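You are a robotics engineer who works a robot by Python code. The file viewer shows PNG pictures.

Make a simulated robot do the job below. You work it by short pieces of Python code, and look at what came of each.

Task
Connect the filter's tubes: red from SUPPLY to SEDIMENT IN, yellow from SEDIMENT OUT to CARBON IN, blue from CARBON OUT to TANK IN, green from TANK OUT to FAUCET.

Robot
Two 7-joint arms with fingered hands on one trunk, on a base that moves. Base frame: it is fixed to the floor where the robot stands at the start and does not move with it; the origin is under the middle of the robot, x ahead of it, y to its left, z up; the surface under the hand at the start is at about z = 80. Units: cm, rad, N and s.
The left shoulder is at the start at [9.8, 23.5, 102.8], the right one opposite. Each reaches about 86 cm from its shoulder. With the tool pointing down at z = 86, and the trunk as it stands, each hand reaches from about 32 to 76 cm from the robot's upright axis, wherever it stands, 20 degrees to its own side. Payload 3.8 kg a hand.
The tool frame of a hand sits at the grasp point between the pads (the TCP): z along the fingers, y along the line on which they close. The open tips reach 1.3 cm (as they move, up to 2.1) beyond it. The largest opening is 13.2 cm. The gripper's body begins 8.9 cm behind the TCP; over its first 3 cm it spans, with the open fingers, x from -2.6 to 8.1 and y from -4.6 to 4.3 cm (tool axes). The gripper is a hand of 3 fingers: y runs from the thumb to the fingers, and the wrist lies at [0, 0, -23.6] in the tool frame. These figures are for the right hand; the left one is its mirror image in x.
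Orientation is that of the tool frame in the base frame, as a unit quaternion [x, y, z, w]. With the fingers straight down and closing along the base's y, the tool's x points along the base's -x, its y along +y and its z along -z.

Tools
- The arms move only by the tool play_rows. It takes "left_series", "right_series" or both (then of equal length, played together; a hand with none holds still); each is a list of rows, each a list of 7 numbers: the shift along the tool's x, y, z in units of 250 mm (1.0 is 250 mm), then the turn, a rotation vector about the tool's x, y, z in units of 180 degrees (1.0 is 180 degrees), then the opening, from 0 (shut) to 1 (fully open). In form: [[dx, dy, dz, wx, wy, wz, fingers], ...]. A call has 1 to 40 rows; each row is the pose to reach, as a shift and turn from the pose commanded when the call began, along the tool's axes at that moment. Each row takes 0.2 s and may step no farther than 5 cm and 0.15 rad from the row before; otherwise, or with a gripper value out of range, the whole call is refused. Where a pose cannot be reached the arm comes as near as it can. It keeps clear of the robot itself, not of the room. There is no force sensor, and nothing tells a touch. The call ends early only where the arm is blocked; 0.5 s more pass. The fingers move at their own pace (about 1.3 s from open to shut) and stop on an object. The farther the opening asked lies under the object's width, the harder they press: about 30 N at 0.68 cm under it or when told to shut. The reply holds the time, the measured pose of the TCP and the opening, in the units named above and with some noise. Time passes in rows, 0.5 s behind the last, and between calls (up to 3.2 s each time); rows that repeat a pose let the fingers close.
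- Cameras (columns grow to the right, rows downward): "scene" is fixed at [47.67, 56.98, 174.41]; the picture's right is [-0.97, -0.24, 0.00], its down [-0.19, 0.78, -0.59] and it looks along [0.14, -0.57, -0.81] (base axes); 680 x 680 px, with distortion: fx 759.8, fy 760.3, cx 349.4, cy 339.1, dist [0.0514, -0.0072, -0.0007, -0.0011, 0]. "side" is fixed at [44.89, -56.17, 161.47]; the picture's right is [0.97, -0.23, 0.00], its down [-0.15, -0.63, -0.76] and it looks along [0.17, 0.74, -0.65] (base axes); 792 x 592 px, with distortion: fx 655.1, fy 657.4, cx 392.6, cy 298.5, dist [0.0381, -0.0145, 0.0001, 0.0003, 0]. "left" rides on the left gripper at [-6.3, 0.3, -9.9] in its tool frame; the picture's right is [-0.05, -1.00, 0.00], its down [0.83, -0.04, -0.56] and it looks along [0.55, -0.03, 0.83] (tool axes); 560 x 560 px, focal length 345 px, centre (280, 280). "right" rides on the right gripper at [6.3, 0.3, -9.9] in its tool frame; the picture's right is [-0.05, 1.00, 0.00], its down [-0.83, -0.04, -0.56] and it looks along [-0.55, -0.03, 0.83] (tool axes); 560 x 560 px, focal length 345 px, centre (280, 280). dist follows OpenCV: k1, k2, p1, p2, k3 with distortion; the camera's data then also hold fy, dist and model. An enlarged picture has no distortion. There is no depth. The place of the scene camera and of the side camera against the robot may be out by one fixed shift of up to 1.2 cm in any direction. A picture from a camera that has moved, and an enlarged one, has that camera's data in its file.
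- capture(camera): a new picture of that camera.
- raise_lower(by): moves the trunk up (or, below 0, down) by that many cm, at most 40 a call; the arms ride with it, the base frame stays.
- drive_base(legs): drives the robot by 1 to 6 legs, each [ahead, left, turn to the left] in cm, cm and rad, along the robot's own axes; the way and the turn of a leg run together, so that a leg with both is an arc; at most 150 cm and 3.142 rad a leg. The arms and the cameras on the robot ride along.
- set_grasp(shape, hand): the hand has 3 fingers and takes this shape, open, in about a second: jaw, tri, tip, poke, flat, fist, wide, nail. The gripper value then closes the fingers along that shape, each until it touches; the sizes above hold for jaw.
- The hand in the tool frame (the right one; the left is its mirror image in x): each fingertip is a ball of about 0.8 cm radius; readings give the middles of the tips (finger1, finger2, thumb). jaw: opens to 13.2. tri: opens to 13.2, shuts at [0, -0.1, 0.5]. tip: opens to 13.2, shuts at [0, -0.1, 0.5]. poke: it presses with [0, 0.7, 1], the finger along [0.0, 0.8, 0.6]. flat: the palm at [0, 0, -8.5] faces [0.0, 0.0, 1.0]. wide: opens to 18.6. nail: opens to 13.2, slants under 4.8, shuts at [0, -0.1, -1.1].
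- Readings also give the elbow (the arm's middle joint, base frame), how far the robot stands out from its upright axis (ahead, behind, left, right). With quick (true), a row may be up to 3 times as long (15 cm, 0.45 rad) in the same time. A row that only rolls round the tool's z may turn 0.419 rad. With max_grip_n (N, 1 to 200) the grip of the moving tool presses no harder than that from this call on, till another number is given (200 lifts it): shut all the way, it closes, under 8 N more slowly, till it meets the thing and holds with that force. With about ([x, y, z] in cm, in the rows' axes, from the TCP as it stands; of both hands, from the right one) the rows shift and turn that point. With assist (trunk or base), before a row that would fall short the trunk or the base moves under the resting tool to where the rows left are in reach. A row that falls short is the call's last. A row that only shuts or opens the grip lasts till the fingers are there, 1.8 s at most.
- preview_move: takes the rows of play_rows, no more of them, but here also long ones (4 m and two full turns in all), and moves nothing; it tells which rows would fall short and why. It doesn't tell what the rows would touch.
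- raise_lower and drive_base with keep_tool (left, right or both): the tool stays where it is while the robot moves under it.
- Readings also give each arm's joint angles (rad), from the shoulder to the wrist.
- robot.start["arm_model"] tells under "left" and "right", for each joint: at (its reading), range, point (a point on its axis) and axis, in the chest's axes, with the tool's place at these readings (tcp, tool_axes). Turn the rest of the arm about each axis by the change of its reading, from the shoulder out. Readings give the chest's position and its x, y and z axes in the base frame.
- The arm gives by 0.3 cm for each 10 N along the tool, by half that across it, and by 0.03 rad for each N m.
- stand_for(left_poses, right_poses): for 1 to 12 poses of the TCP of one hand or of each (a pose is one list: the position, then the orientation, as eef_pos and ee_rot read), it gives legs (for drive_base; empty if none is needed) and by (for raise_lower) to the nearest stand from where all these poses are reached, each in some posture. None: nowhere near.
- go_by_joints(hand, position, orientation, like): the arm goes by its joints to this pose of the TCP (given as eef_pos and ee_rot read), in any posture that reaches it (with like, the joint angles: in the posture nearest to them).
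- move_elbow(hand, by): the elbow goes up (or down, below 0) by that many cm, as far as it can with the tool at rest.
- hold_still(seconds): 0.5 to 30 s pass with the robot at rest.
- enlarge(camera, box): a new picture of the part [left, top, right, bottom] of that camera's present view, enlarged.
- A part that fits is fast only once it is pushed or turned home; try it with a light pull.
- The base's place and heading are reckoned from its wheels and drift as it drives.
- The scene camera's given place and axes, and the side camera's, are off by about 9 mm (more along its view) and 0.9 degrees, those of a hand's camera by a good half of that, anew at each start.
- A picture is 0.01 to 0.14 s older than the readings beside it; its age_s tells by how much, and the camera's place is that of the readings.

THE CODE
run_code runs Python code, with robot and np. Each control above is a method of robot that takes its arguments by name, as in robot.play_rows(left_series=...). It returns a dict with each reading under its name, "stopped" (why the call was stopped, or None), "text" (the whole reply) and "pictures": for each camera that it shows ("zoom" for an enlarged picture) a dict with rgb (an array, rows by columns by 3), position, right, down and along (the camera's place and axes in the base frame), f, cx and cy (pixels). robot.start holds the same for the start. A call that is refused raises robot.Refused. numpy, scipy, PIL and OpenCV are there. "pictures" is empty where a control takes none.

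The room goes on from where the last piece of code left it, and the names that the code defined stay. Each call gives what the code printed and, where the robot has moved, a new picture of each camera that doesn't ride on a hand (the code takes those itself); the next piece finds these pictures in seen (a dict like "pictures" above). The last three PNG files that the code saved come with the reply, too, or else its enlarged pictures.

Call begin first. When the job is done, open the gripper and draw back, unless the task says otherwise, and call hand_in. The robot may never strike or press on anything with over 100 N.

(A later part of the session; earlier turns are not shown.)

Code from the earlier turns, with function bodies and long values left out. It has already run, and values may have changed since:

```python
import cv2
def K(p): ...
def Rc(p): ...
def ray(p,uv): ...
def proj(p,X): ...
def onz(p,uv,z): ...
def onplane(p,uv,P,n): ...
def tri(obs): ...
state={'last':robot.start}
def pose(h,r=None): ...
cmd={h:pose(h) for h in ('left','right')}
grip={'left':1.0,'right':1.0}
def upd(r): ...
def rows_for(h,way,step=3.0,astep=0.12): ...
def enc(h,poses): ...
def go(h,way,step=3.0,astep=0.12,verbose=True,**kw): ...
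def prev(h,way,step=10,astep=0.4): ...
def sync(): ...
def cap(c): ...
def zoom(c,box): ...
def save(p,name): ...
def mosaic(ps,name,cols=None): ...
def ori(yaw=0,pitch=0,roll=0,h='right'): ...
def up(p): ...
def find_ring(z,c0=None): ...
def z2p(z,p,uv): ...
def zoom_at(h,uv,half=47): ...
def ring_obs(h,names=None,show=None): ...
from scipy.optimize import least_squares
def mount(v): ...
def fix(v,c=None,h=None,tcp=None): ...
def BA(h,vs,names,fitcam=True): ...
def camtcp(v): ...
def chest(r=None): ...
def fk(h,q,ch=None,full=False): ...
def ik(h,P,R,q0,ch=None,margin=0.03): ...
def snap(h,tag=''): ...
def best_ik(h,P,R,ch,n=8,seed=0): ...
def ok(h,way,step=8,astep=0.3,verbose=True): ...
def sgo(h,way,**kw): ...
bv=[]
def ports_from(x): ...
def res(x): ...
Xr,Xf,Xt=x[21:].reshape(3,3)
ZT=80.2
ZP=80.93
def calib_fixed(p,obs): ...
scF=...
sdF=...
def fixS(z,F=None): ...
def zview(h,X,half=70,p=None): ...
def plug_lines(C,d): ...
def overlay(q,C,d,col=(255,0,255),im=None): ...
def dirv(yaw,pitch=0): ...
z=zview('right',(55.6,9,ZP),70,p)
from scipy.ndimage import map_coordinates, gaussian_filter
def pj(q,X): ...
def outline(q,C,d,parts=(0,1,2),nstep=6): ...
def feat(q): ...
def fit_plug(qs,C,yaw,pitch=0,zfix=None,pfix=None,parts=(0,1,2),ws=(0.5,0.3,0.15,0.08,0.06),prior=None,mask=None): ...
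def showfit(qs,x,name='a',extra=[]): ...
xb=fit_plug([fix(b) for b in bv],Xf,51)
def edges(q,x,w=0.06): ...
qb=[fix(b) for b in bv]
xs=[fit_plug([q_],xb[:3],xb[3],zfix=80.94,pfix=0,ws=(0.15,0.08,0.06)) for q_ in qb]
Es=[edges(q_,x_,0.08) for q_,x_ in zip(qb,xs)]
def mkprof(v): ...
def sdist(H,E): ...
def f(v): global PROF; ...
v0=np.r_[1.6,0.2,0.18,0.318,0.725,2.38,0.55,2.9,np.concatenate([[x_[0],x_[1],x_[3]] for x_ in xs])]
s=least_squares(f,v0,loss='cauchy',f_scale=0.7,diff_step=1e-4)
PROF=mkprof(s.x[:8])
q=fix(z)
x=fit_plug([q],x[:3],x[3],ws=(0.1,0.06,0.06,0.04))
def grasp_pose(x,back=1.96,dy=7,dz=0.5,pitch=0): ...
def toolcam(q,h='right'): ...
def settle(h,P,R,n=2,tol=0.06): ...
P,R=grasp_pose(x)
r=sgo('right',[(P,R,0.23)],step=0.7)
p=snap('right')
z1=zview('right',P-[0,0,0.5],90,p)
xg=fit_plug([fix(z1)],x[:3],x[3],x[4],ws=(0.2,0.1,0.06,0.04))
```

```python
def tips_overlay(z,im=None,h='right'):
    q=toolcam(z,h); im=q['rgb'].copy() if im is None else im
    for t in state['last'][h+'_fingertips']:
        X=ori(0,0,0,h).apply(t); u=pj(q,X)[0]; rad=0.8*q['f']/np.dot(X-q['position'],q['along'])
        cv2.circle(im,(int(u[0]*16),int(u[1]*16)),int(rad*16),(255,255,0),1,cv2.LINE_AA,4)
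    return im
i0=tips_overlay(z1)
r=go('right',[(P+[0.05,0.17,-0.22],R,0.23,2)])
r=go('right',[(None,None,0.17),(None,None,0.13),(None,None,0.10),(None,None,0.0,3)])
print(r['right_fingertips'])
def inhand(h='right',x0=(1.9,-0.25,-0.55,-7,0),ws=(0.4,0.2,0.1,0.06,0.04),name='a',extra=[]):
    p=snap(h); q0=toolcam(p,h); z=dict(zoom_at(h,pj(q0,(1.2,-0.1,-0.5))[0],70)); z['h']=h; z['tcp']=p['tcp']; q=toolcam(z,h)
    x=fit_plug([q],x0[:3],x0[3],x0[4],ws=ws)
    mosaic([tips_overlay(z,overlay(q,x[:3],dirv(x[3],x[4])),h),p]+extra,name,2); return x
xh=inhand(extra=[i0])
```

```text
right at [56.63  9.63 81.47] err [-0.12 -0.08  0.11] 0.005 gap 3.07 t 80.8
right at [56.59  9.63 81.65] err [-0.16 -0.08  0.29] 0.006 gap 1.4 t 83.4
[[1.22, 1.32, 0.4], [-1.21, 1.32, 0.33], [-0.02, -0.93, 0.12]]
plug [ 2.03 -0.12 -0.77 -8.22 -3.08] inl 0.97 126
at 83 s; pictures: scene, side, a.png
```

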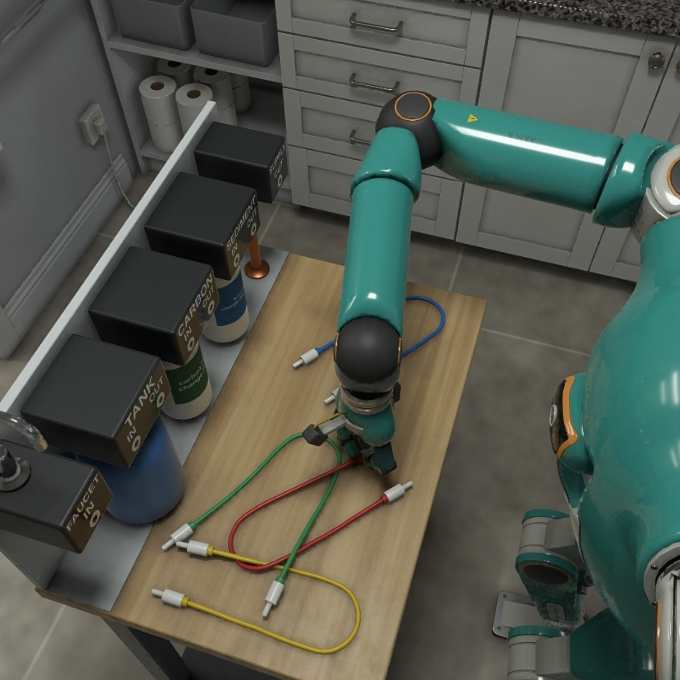

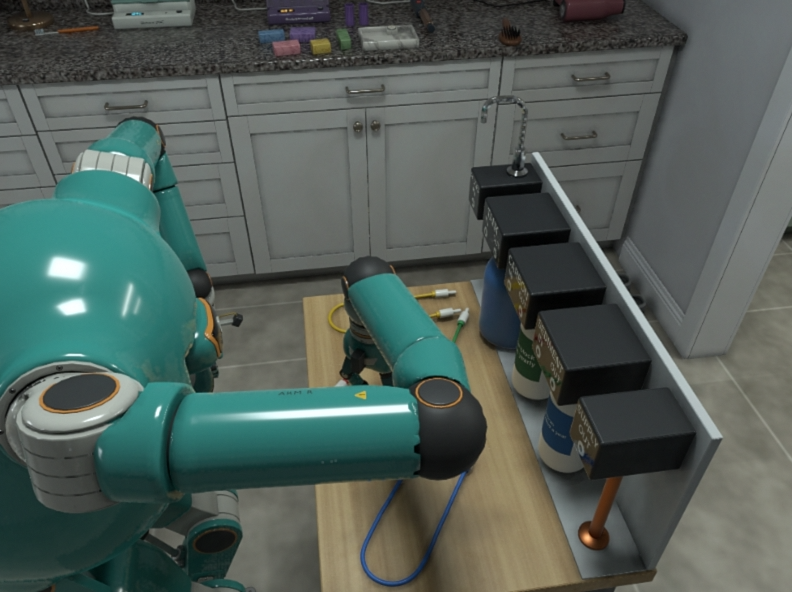

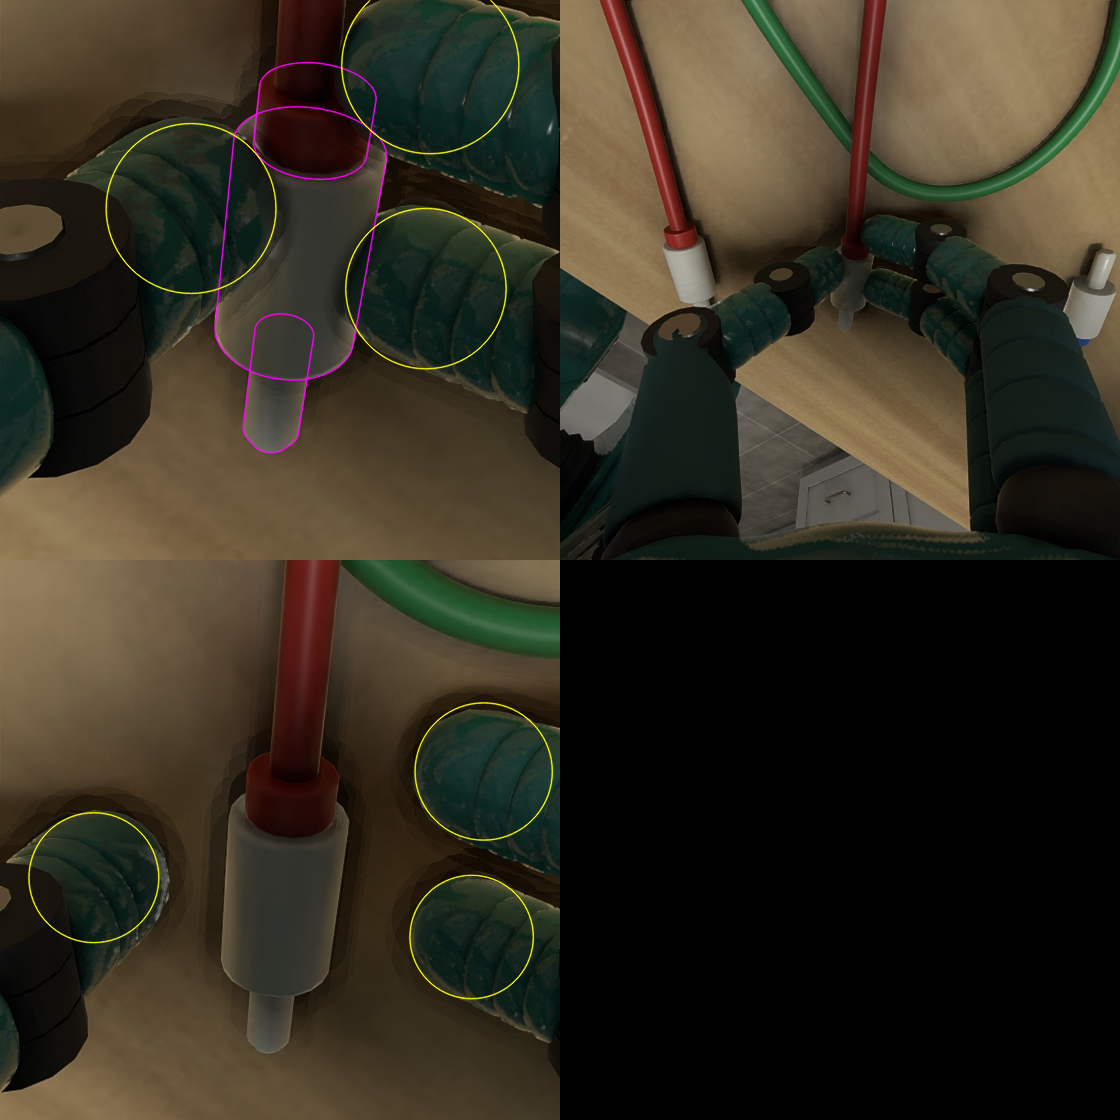

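```python
r=go('right',[(cmd['right'][0]+[0,0,2.0],None,0.0)],step=0.5); print(r['right_fingertips'])
xh=inhand(x0=xh)
```

```text
right at [56.58  9.54 83.5 ] err [-0.17 -0.17  0.14] 0.003 gap 1.37 t 84.5
[[1.22, 1.32, 0.4], [-1.21, 1.32, 0.33], [-0.02, -0.93, 0.12]]
plug [ 2.07 -0.12 -0.85 -8.71 -2.75] inl 0.96 124
at 85 s; pictures: scene, side, a.png
```

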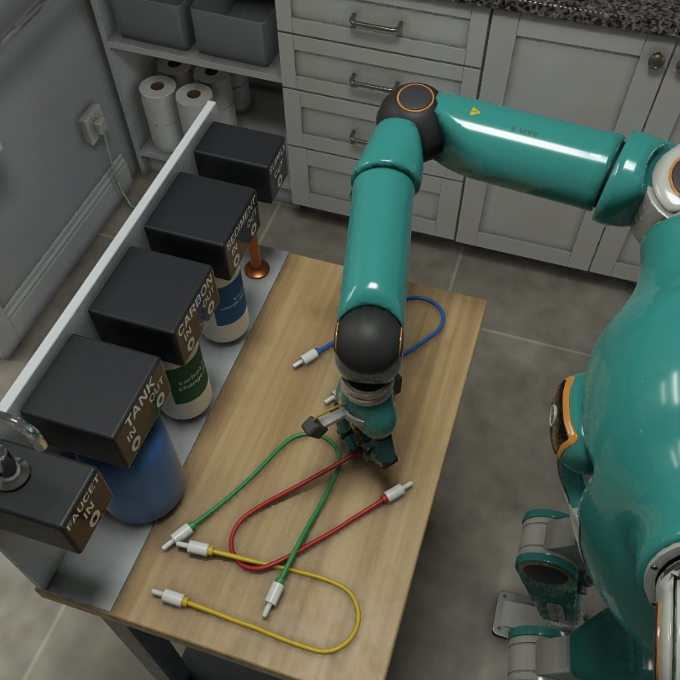

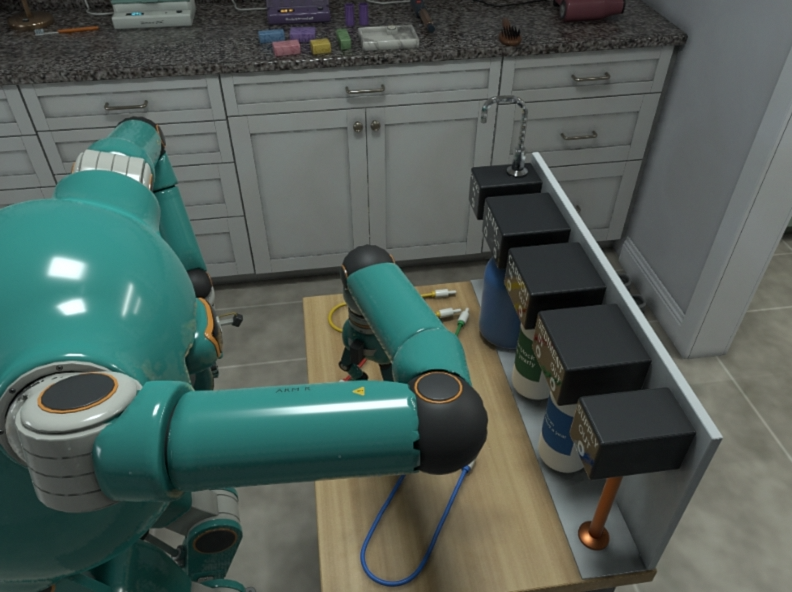

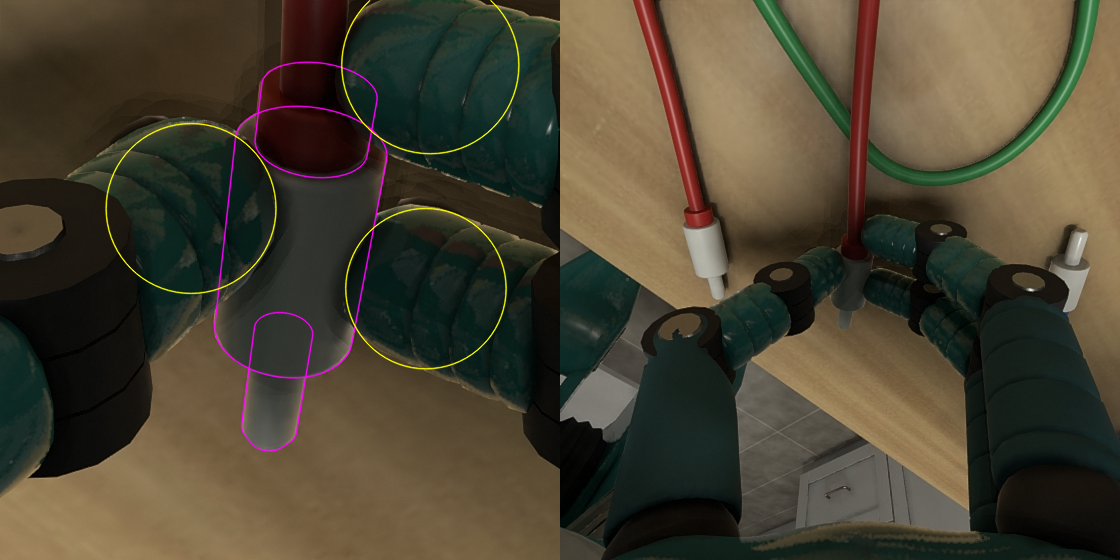

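```python
r=sgo('right',[((57,11,92),ori(-132),0.0),((58,13,100),ori(-115),0.0)],step=1.5)
save(zoom('scene',[110,330,460,680]),'a')
```

```text
right at [ 57.98  13.   100.06] err [-0.02  0.    0.06] 0.005 gap 1.16 t 87.3
at 88 s; pictures: scene, side, a.png
```

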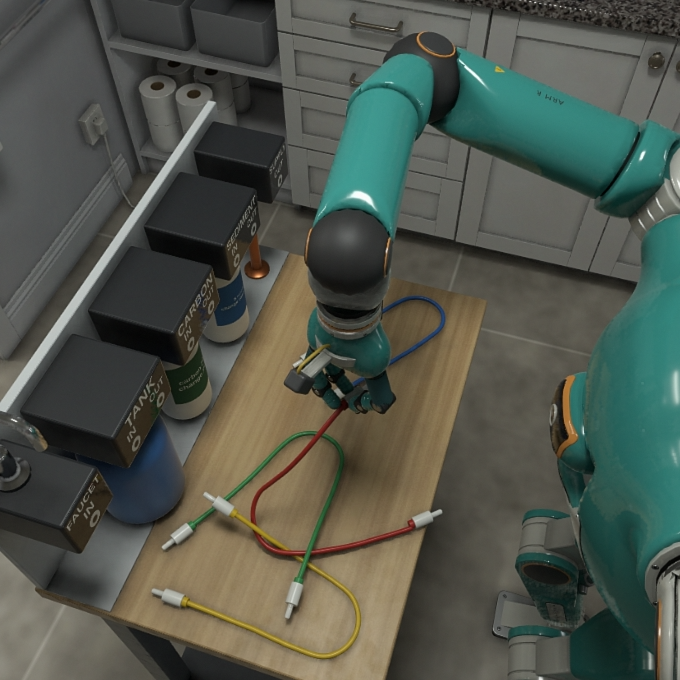

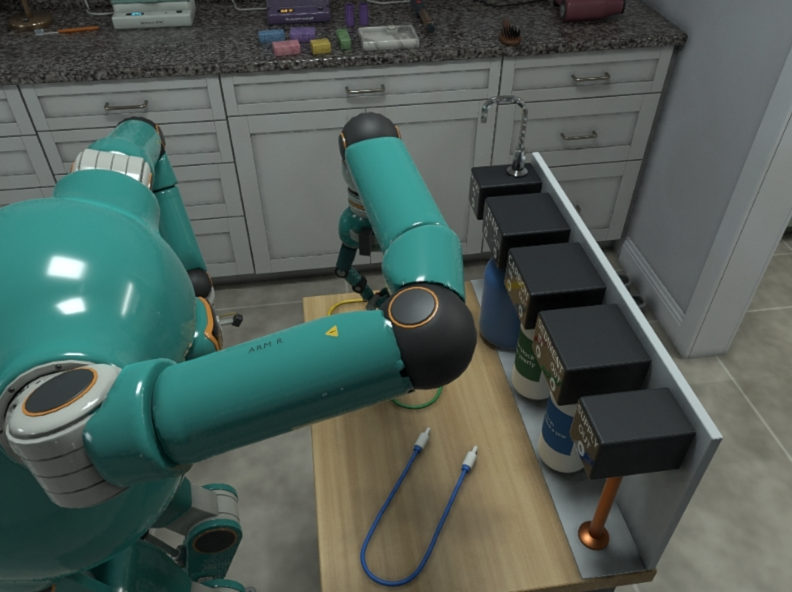

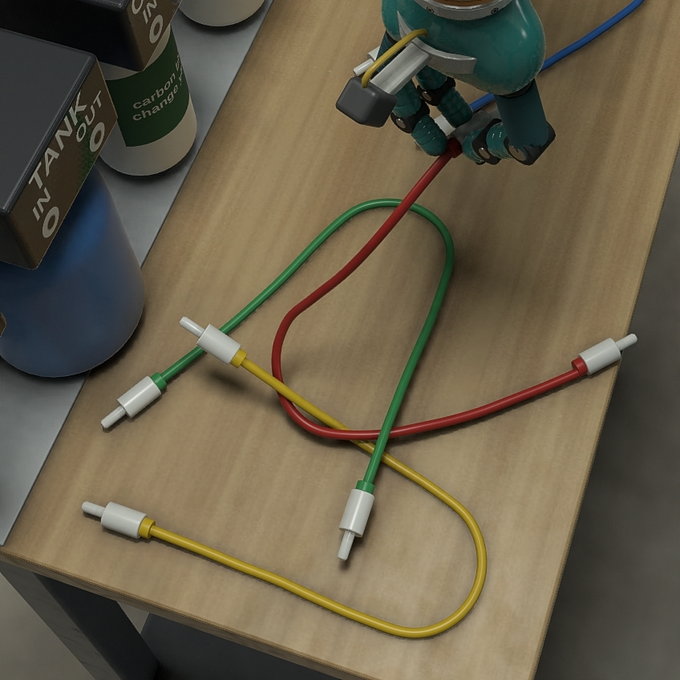

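```python
print(state['last']['right_fingertips'])
xh=inhand(x0=xh)
save(zoom('scene',[190,470,350,630]),'b')
```

```text
[[1.29, 1.39, 0.51], [-1.21, 1.23, 0.56], [-0.04, -0.9, 0.18]]
plug [ 3.24 -0.19 -2.23 -8.99  1.72] inl 0.73 113
at 88 s; pictures: a.png, b.png
```

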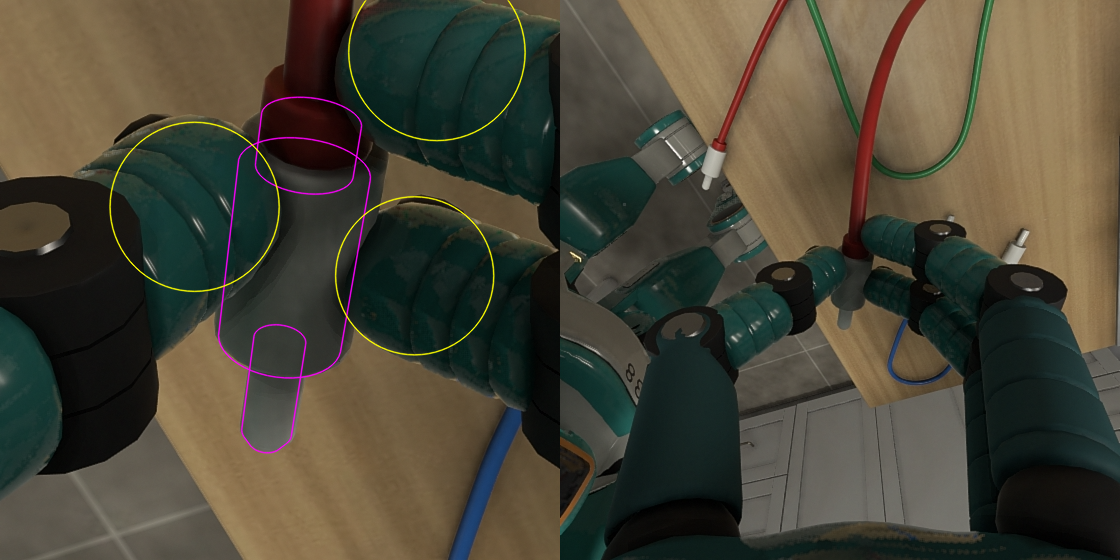

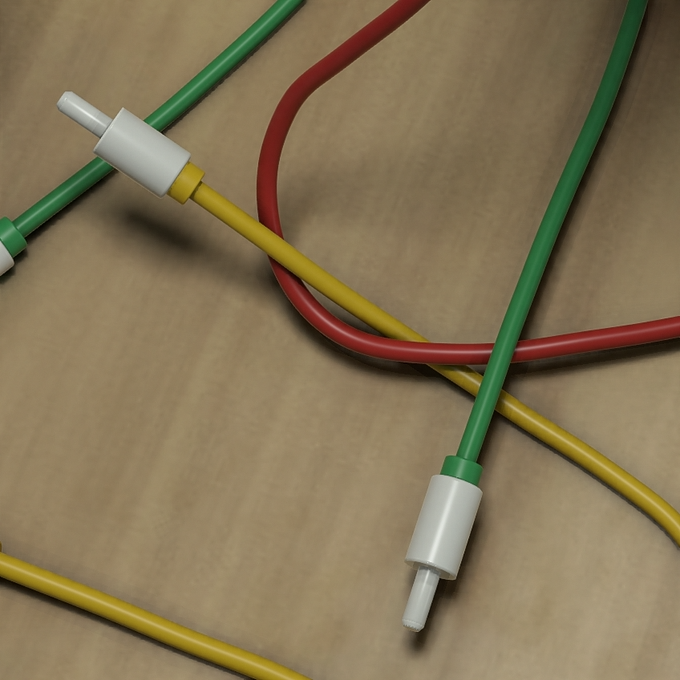

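```python
import io,contextlib
def score(q,x,w=0.025):
    d=dirv(x[3],x[4]); P,N,G=outline(q,x[:3],d,nstep=4); U=pj(q,P); F=feat(q)
    smp=lambda o: np.stack([map_coordinates(F[...,c],[(U[:,1]+o*N[:,1]),(U[:,0]+o*N[:,0])],order=1,mode='nearest') for c in range(4)],-1)
    return np.mean(np.minimum(np.linalg.norm(smp(-2.5)-smp(2.5),axis=-1),0.5))
def multi(qs,starts,**kw):
    out=[]
    for x0 in starts:
        with contextlib.redirect_stdout(io.StringIO()):
            try: x=fit_plug(qs,x0[:3],x0[3],x0[4],**kw)
            except Exception as e: continue
        out.append((np.mean([score(q,x) for q in qs]),x))
    out.sort(key=lambda t:-t[0])
    for sc_,x in out[:3]: print(round(sc_,3),x)
    return out[0][1]
def inhand(h='right',x0=(2,-0.15,-0.7,-8,-2),name='a',extra=[],dp=(0,-10,10,-20),ws=(0.25,0.15,0.1,0.06,0.04)):
    p=snap(h); q0=toolcam(p,h); z=dict(zoom_at(h,pj(q0,(1.2,-0.1,-0.5))[0],70)); z['h']=h; z['tcp']=p['tcp']; q=toolcam(z,h)
    x0=np.array(x0,float); mid=x0[:3]-1.8*dirv(x0[3],x0[4])
    def prior(y):
        m=y[:3]-1.8*dirv(y[3],y[4]); return [(m[2]+0.6)/0.08]
    x=multi([q],[np.r_[mid+1.8*dirv(x0[3],x0[4]+a),x0[3],x0[4]+a] for a in dp],ws=ws,prior=prior)
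    mosaic([overlay(q,x[:3],dirv(x[3],x[4])),p]+extra,name,2); return x
xh=inhand()
```

```text
0.375 [ 2.13 -0.13 -0.93 -9.38 -1.54]
0.371 [ 2.11 -0.13 -0.9  -9.38 -1.62]
0.37 [ 2.1  -0.13 -0.9  -9.38 -1.62]
at 88 s; pictures: a.png
```

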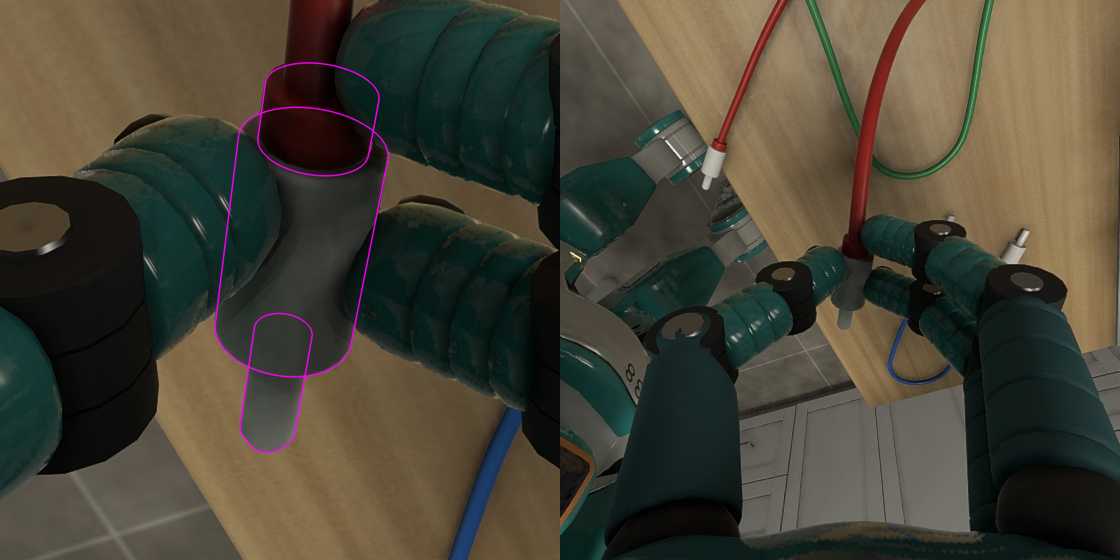

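```python
r=sgo('right',[((61,5,104),ori(-100),0.0),((62,-2,106),ori(-90),0.0)],step=1.2)
print(r['right_fingertips'])
xh=inhand(x0=xh,dp=(0,-8))
save(zoom('scene',[110,330,460,680]),'b')
```

```text
right at [ 61.8   -2.18 106.09] err [-0.2  -0.18  0.09] 0.003 gap 1.16 t 91.8
[[1.26, 1.12, 0.5], [-1.21, 1.23, 0.56], [-0.04, -0.9, 0.18]]
0.281 [ 2.1  -0.14 -0.84 -9.91 -0.22]
0.281 [ 2.1  -0.14 -0.84 -9.91 -0.28]
at 94 s; pictures: scene, side, a.png, b.png
```

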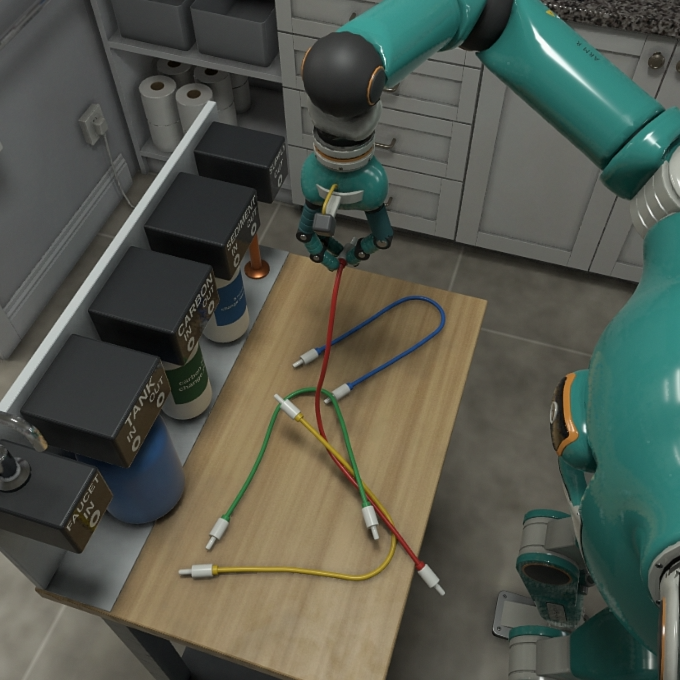

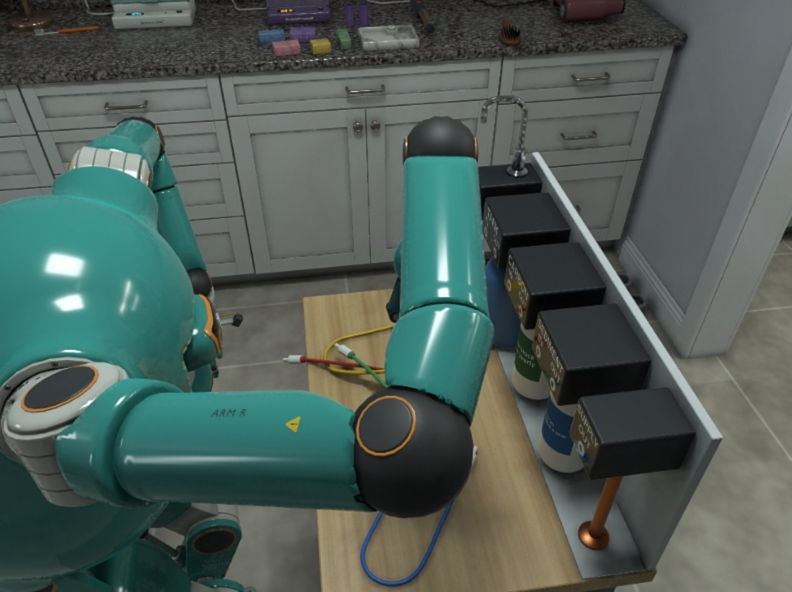

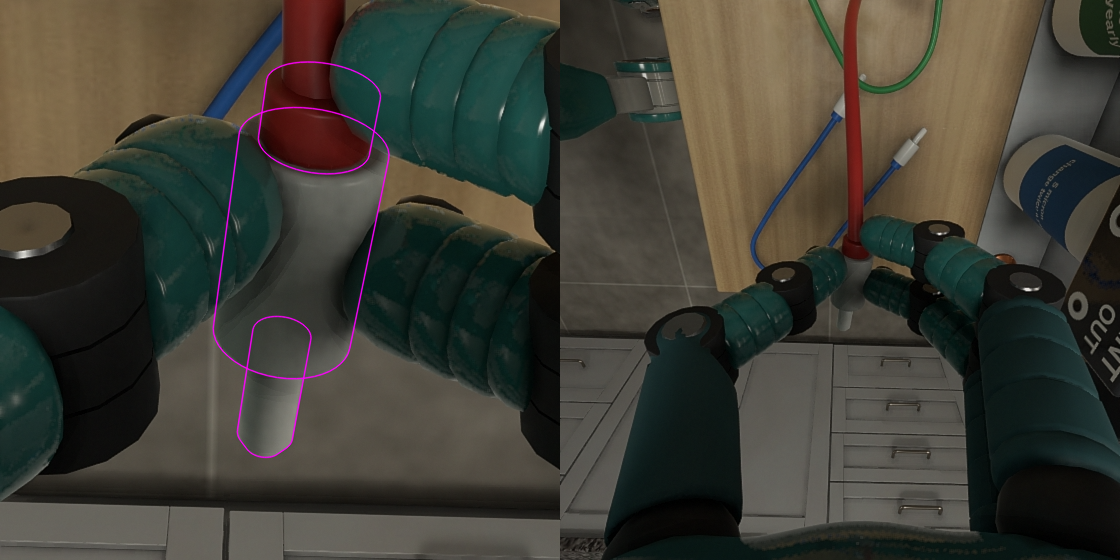

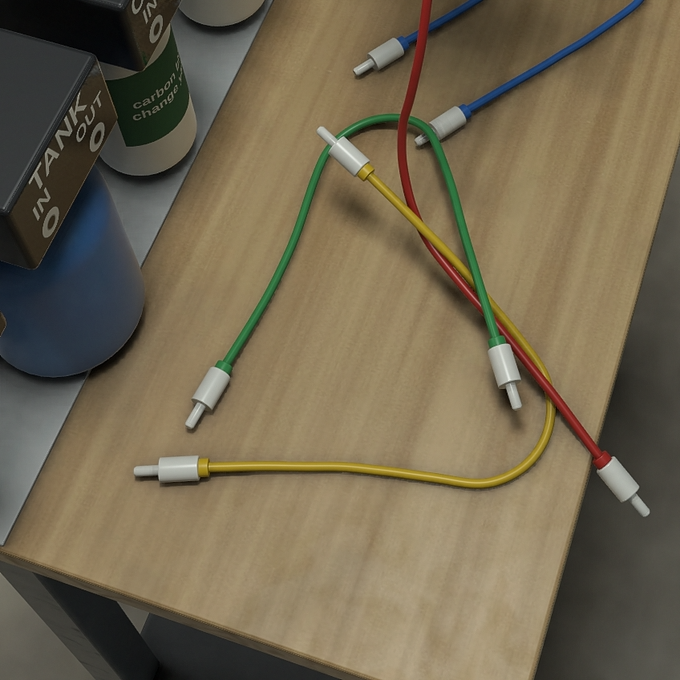

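```python
r=sgo('right',[((66,0,110),ori(-75,15),0.0),((67,4,116),ori(-55,35),0.0)],step=1.0,astep=0.06)
print(r['right_fingertips'],r['right_joint angles'])
save(zoom('scene',[110,330,460,680]),'b')
```

```text
right at [ 66.7    3.83 116.15] err [-0.3  -0.17  0.15] 0.005 gap 0.0 t 99.9
[[1.16, 0.15, 0.3], [-1.19, -0.01, 0.32], [0.01, 0.13, -0.01]] [2.705, 0.656, -1.648, 1.477, 1.841, -1.923, 0.609]
at 100 s; pictures: scene, side, b.png
```

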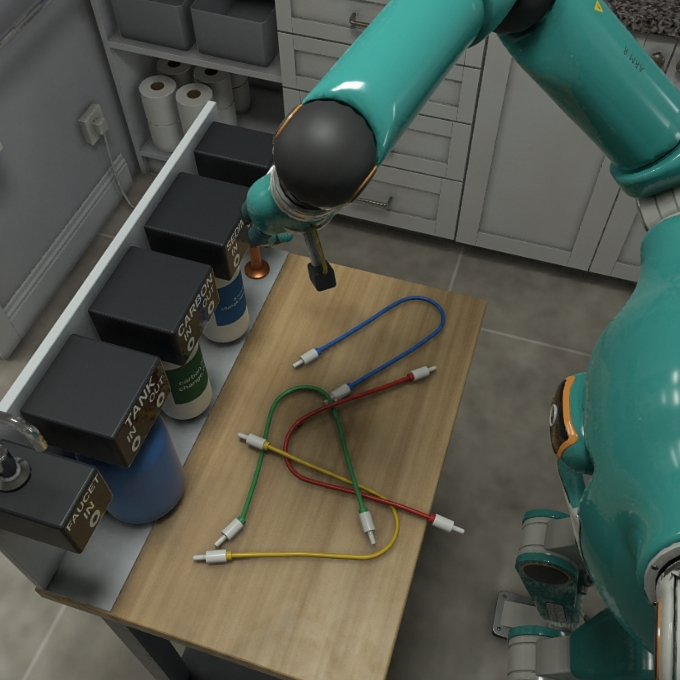

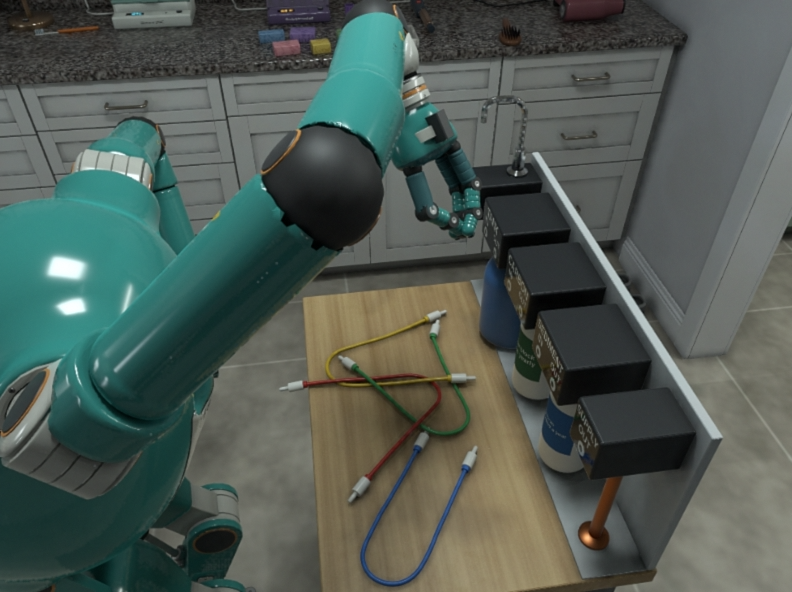

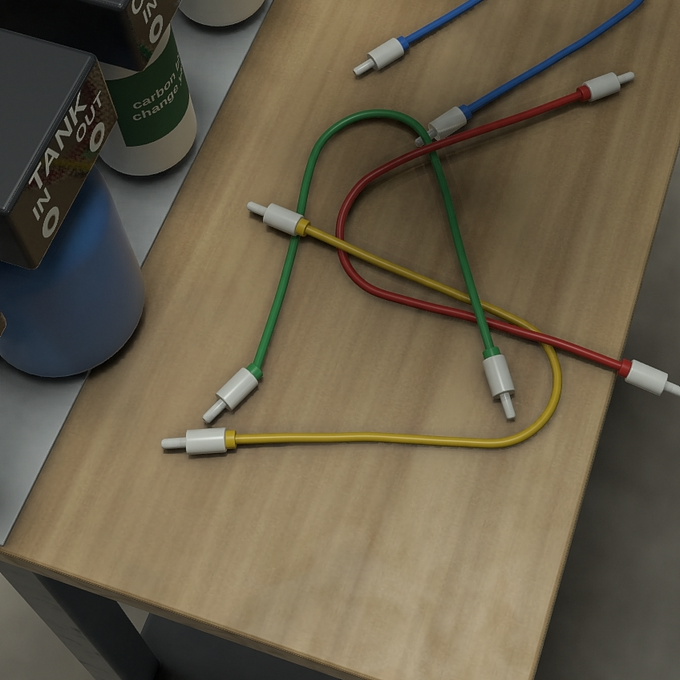

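```python
for k,(a,b) in {'redA rear':((412,376),(368,479)),'redA tip':((436,368),(350,501)),'redB rear':((434,519),(304,384)),'redB tip':((464,532),(280,389)),'grB rear':((365,513),(352,365)),'grB tip':((373,543),(339,358)),'yA rear':((266,447),(451,378)),'yA tip':((238,435),(475,379)),'yB rear':((228,555),(427,319)),'yB tip':((194,558),(447,311)),'grA rear':((241,520),(434,334)),'grA tip':((216,544),(438,318))}.items():
    print(k,*tri([(scF,a),(sdF,b)]))
for k,u in {'c1':(331,405),'c2':(288,456),'c3':(360,492),'c4':(357,487),'c5':(390,503),'c6':(263,447),'gbight':(305,387),'ybight':(397,525),'edge1':(486,300),'edge2':(388,678),'edge3':(110,612)}.items(): print(k,onz(scF,u,81 if k[0]!='e' else 80.2))
r=sgo('right',[((60,10,108),ori(-10,10),0.3),((58,14,98),ori(50,0),0.6),((56,17,95),ori(110,0),0.6)])
p=snap('right'); save(p,'a')
```

```text
redA rear [52.83 -3.93 81.04] [0.25 0.25]
redA tip [49.77 -6.4  80.5 ] [0.29 0.29]
redB rear [46.36 16.25 80.41] [0.26 0.26]
redB tip [42.42 16.78 79.64] [0.3 0.3]
grB rear [54.76 17.79 81.28] [0.05 0.05]
grB tip [53.06 20.94 80.16] [0.06 0.06]
yA rear [69.78 11.52 81.07] [0.16 0.16]
yA tip [73.78 10.6  80.94] [0.07 0.07]
yB rear [70.03 26.51 80.6 ] [0.02 0.02]
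yB tip [74.06 27.75 80.59] [0.11 0.11]
grA rear [69.9  22.02 81.06] [0.16 0.16]
grA tip [71.8  25.7  81.19] [0.05 0.05]
c1 [62.7   3.28 81.  ]
c2 [66.4  12.15 81.  ]
c3 [55.97 15.04 81.  ]
c4 [56.5  14.45 81.  ]
c5 [51.91 15.65 81.  ]
c6 [70.02 11.6  81.  ]
gbight [66.98  1.23 81.  ]
ybight [50.49 18.33 81.  ]
edge1 [ 43.98 -20.7   80.2 ]
edge2 [48.16 35.73 80.2 ]
edge3 [81.43 35.84 80.2 ]
right at [55.92 16.9  95.08] err [-0.08 -0.1   0.08] 0.004 gap 7.83 t 105.5
at 105 s; pictures: scene, side, a.png
```

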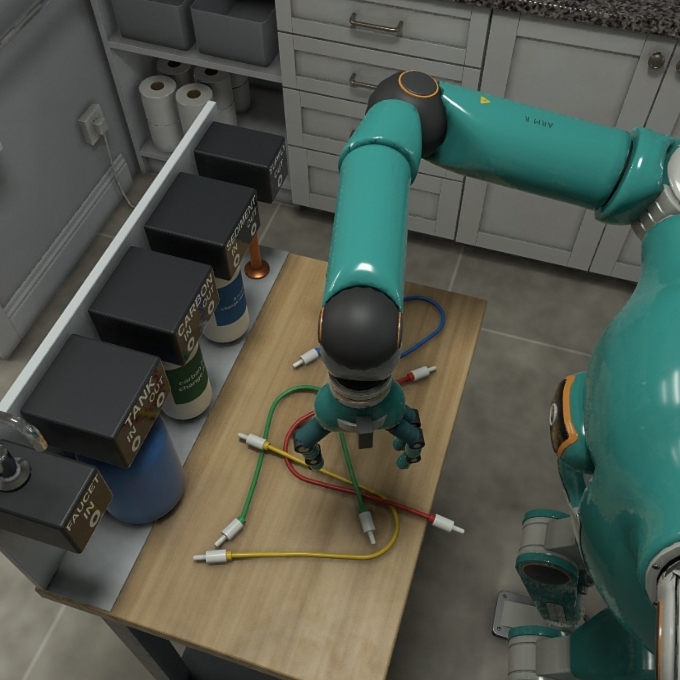

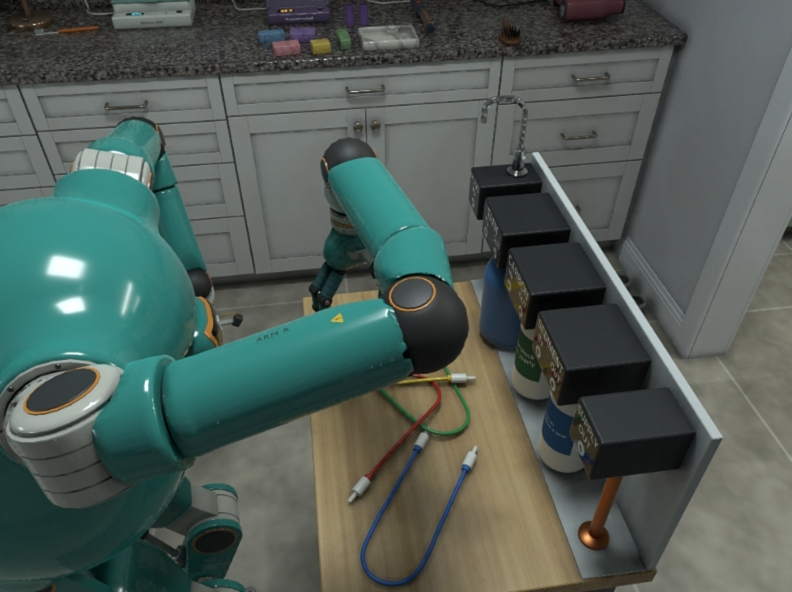

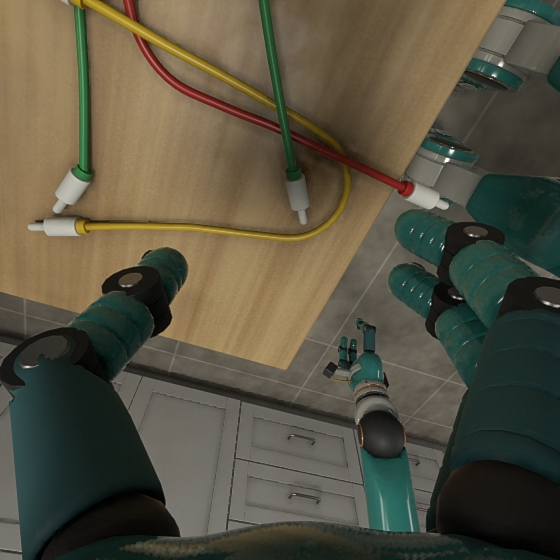

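```python
def look_plug(C,yaw,h='right',g=0.3,hz=5.5,dy=0,name='a',pitches=(0,-10,10),move=True,hp=0,zs=0.25):
    C=np.array(C,float)
    if move: sgo(h,[(C-1.5*dirv(yaw)+[0,0,hz],ori(yaw+dy,hp,0,h),g)],verbose=False)
    p=snap(h); z=zview(h,C-0.8*dirv(yaw),75,p); q=fix(z)
    st=[np.r_[C+a*dirv(yaw+90)+b*dirv(yaw),yaw,pt] for pt in pitches for a,b in ((0,0),(0.4,0),(-0.4,0),(0,0.4),(0,-0.4))]
    x=multi([q],st,ws=(0.5,0.3,0.15,0.08,0.06,0.04),prior=lambda y:[(y[2]-C[2])/zs])
    showfit([q],x,name,extra=[p]); return x
x=look_plug((53.7,19.9,80.95),118,pitches=(-5,-15))
```

```text
0.473 [ 53.87  19.53  80.9  120.02  -7.96]
0.473 [ 53.87  19.53  80.89 120.02  -7.94]
0.473 [ 53.87  19.52  80.9  120.02  -7.98]
at 106 s; pictures: scene, side, a.png
```

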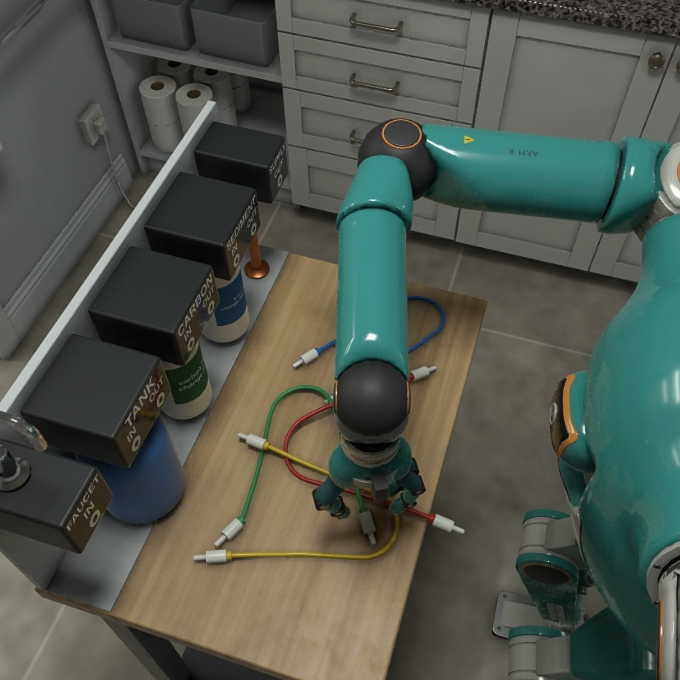

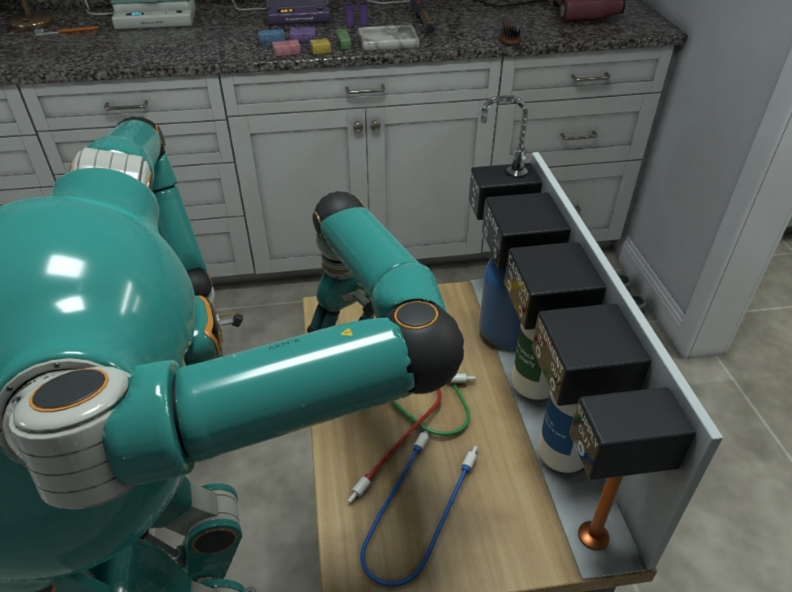

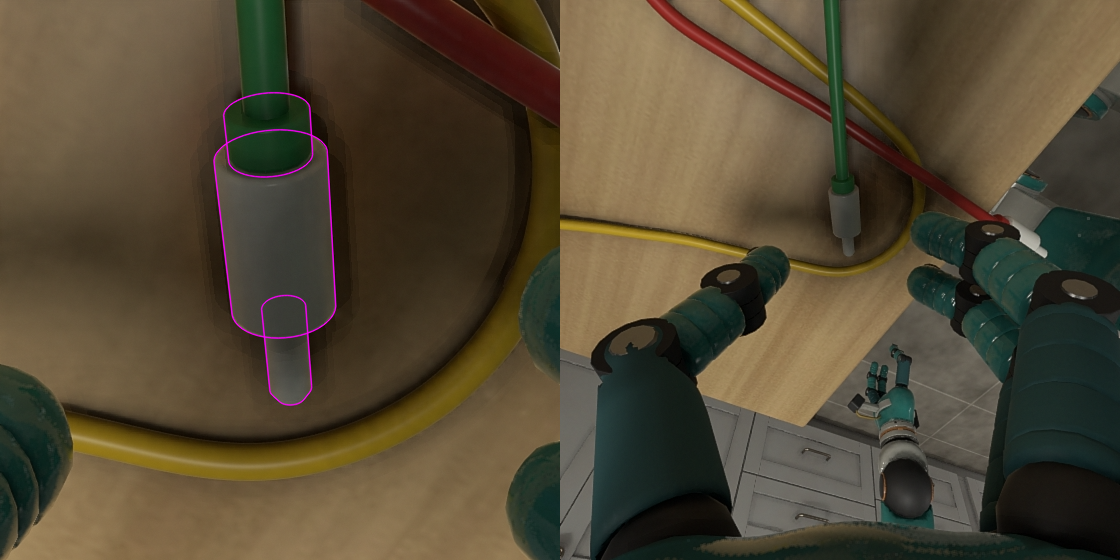

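```python
def goto_exact(h,P,R,g=None,step=0.7):
    r=go(h,[(P,R,g)],step=step,verbose=False); v=snap(h); e=np.array(P)-v['tcp'][0]
    if np.linalg.norm(e)>0.1:
        r=go(h,[(cmd[h][0]+e,None,None)],verbose=False)
    return r
def grab(x,back=1.96,dy=7,force=10,g=0.2,h='right',zt=None,pitch=0):
    P,R=grasp_pose(x,back,dy,dz=0.38,pitch=pitch)
    P[2]=max(max(x[2],ZP)-np.tan(np.radians(x[4]))*back+0.38,ZT+1.25) if zt is None else zt
    sgo(h,[(P+[0,0,2.2],R,g,2)],verbose=False)
    e=P+[0,0,2.2]-snap(h)['tcp'][0]
    r=go(h,[(P+e,R,g)],step=0.7); print('aim',P)
    r=go(h,[(None,None,0.135)],verbose=False)
    r=go(h,[(None,None,0.0,4)],max_grip_n=force); print(r[h+'_fingertips']); return r
r=grab(x,back=1.2,dy=0,force=10,g=0.18)
r=go('right',[(cmd['right'][0]+[0,0,2.0],None,0.0)],step=0.7)
xh=inhand(x0=(1.2,0,-0.6,0,-5),dp=(0,-6),name='a')
for i in range(2):
    r=upd(robot.hold_still(seconds=5)); print(r['right_finger_gap'],r['right_fingertips']); xh=inhand(x0=xh,dp=(0,),name='b')
```

```text
right at [54.47 18.62 81.48] err [-0.19  0.    0.1 ] 0.006 gap 2.43 t 108.6
aim [54.48 18.5  81.48]
right at [54.43 18.64 81.52] err [-0.23  0.02  0.14] 0.006 gap 1.5 t 110.9
[[1.19, 1.29, 0.41], [-1.24, 1.21, 0.42], [-0.05, -1.34, 0.26]]
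right at [54.37 18.6  83.49] err [-0.29 -0.02  0.11] 0.006 gap 0.85 t 112.0
0.281 [  1.25   0.22  -1.11   2.66 -17.94]
0.277 [  1.23   0.23  -1.16   3.05 -20.25]
0.0 [[1.16, 0.37, 0.39], [-1.21, 0.42, 0.42], [0.0, -0.29, 0.24]]
0.273 [  1.22   0.12  -1.14  -1.55 -18.03]
0.0 [[1.16, 0.37, 0.39], [-1.21, 0.42, 0.42], [0.0, -0.29, 0.24]]
0.261 [  1.11   0.14  -1.1   -3.45 -16.59]
at 123 s; pictures: scene, side, a.png, b.png
```

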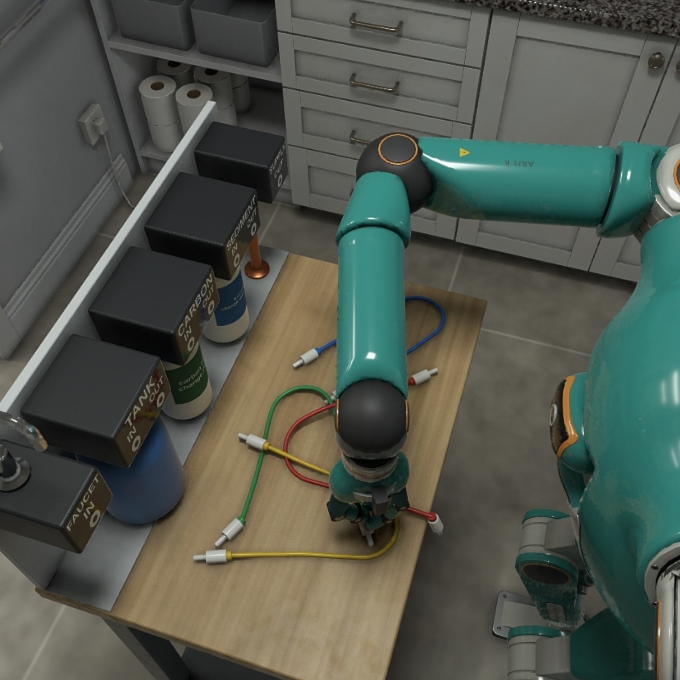

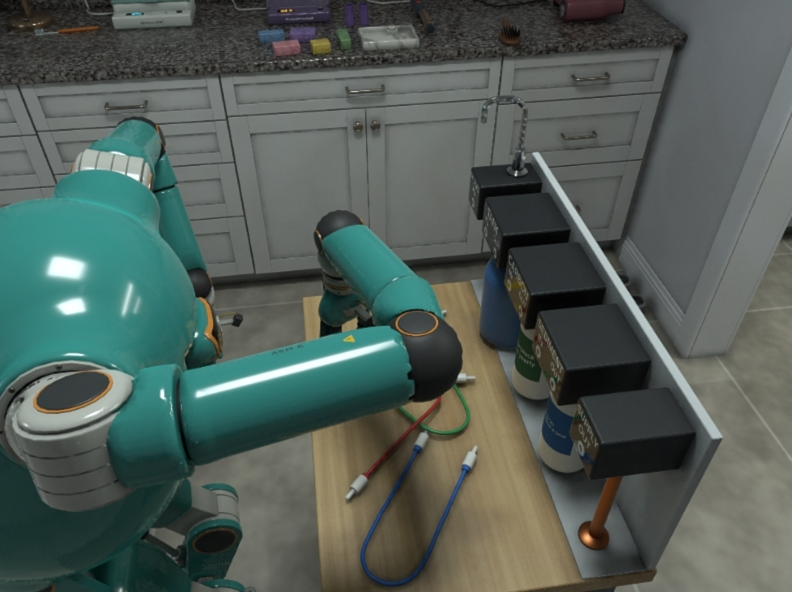

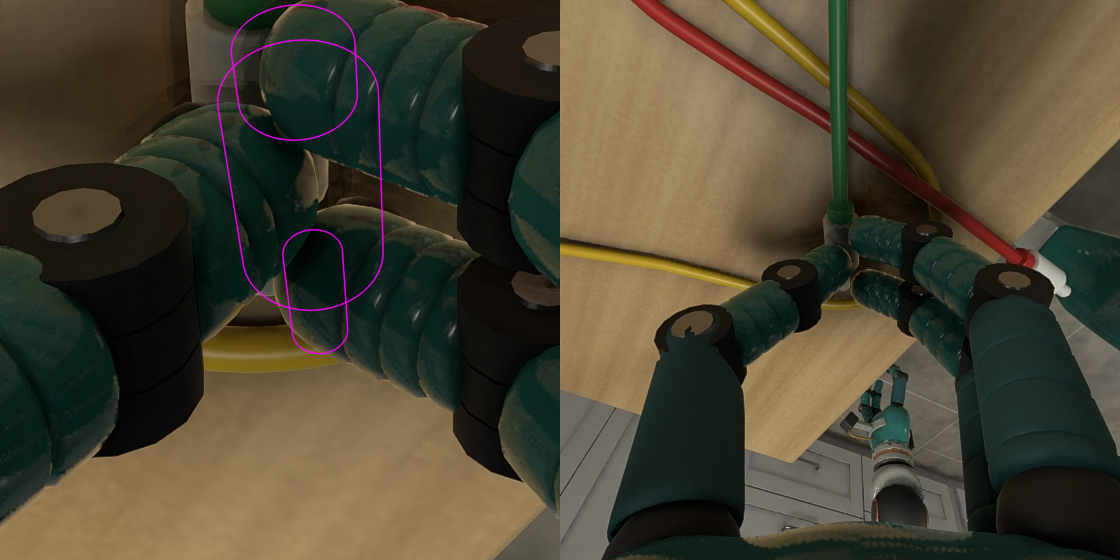

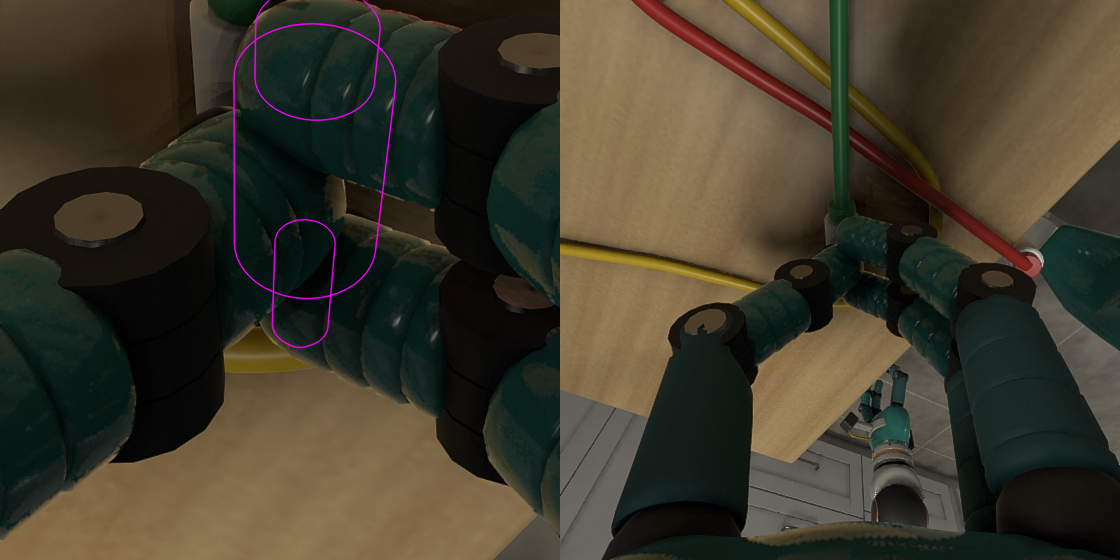

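```python
r=sgo('right',[(cmd['right'][0]+[0,0,6],None,0.115),((58,8,100),ori(104,54),0.115)])
ims=[]
def side_view(half=45):
    P,R=pose('right'); u=proj(scF,P+R.apply([0,0,-2])); z=fixS(zoom('scene',[u[0]-half,u[1]-half,u[0]+half,u[1]+half])); im=z['rgb'].copy()
    im=np.clip(255*(im/255.)**0.7,0,255).astype(np.uint8)
    for t in state['last']['right_fingertips']:
        X=P+R.apply(t); uu=pj(z,X)[0]; cv2.circle(im,(int(uu[0]),int(uu[1])),int(0.8*z['f']/np.dot(X-z['position'],z['along'])),(255,255,0),1,cv2.LINE_AA)
    return im
ims.append(side_view())
r=upd(robot.set_grasp(shape='nail',hand='right')); grip['right']=1
for g in (0.25,0.18,0.11):
    r=go('right',[(None,None,g)]); print(r['right_fingertips']); ims.append(side_view())
mosaic(ims,'a',2)
```

```text
right at [ 57.92   7.8  100.1 ] err [-0.08 -0.2   0.1 ] 0.007 gap 1.41 t 125.8
right at [ 57.94   7.77 100.08] err [-0.06 -0.23  0.08] 0.004 gap 3.4 t 128.9
[[1.19, 2.43, -1.15], [-1.11, 2.4, -1.05], [-0.05, -2.85, -1.2]]
right at [ 57.94   7.78 100.08] err [-0.06 -0.22  0.08] 0.004 gap 2.31 t 130.0
[[1.19, 1.82, -1.09], [-1.24, 1.87, -1.11], [0.02, -2.09, -1.18]]
right at [ 57.94   7.78 100.08] err [-0.06 -0.22  0.08] 0.004 gap 1.61 t 131.2
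[[1.22, 1.47, -1.13], [-1.27, 1.64, -1.05], [-0.03, -1.7, -1.27]]
at 131 s; pictures: scene, side, a.png
```

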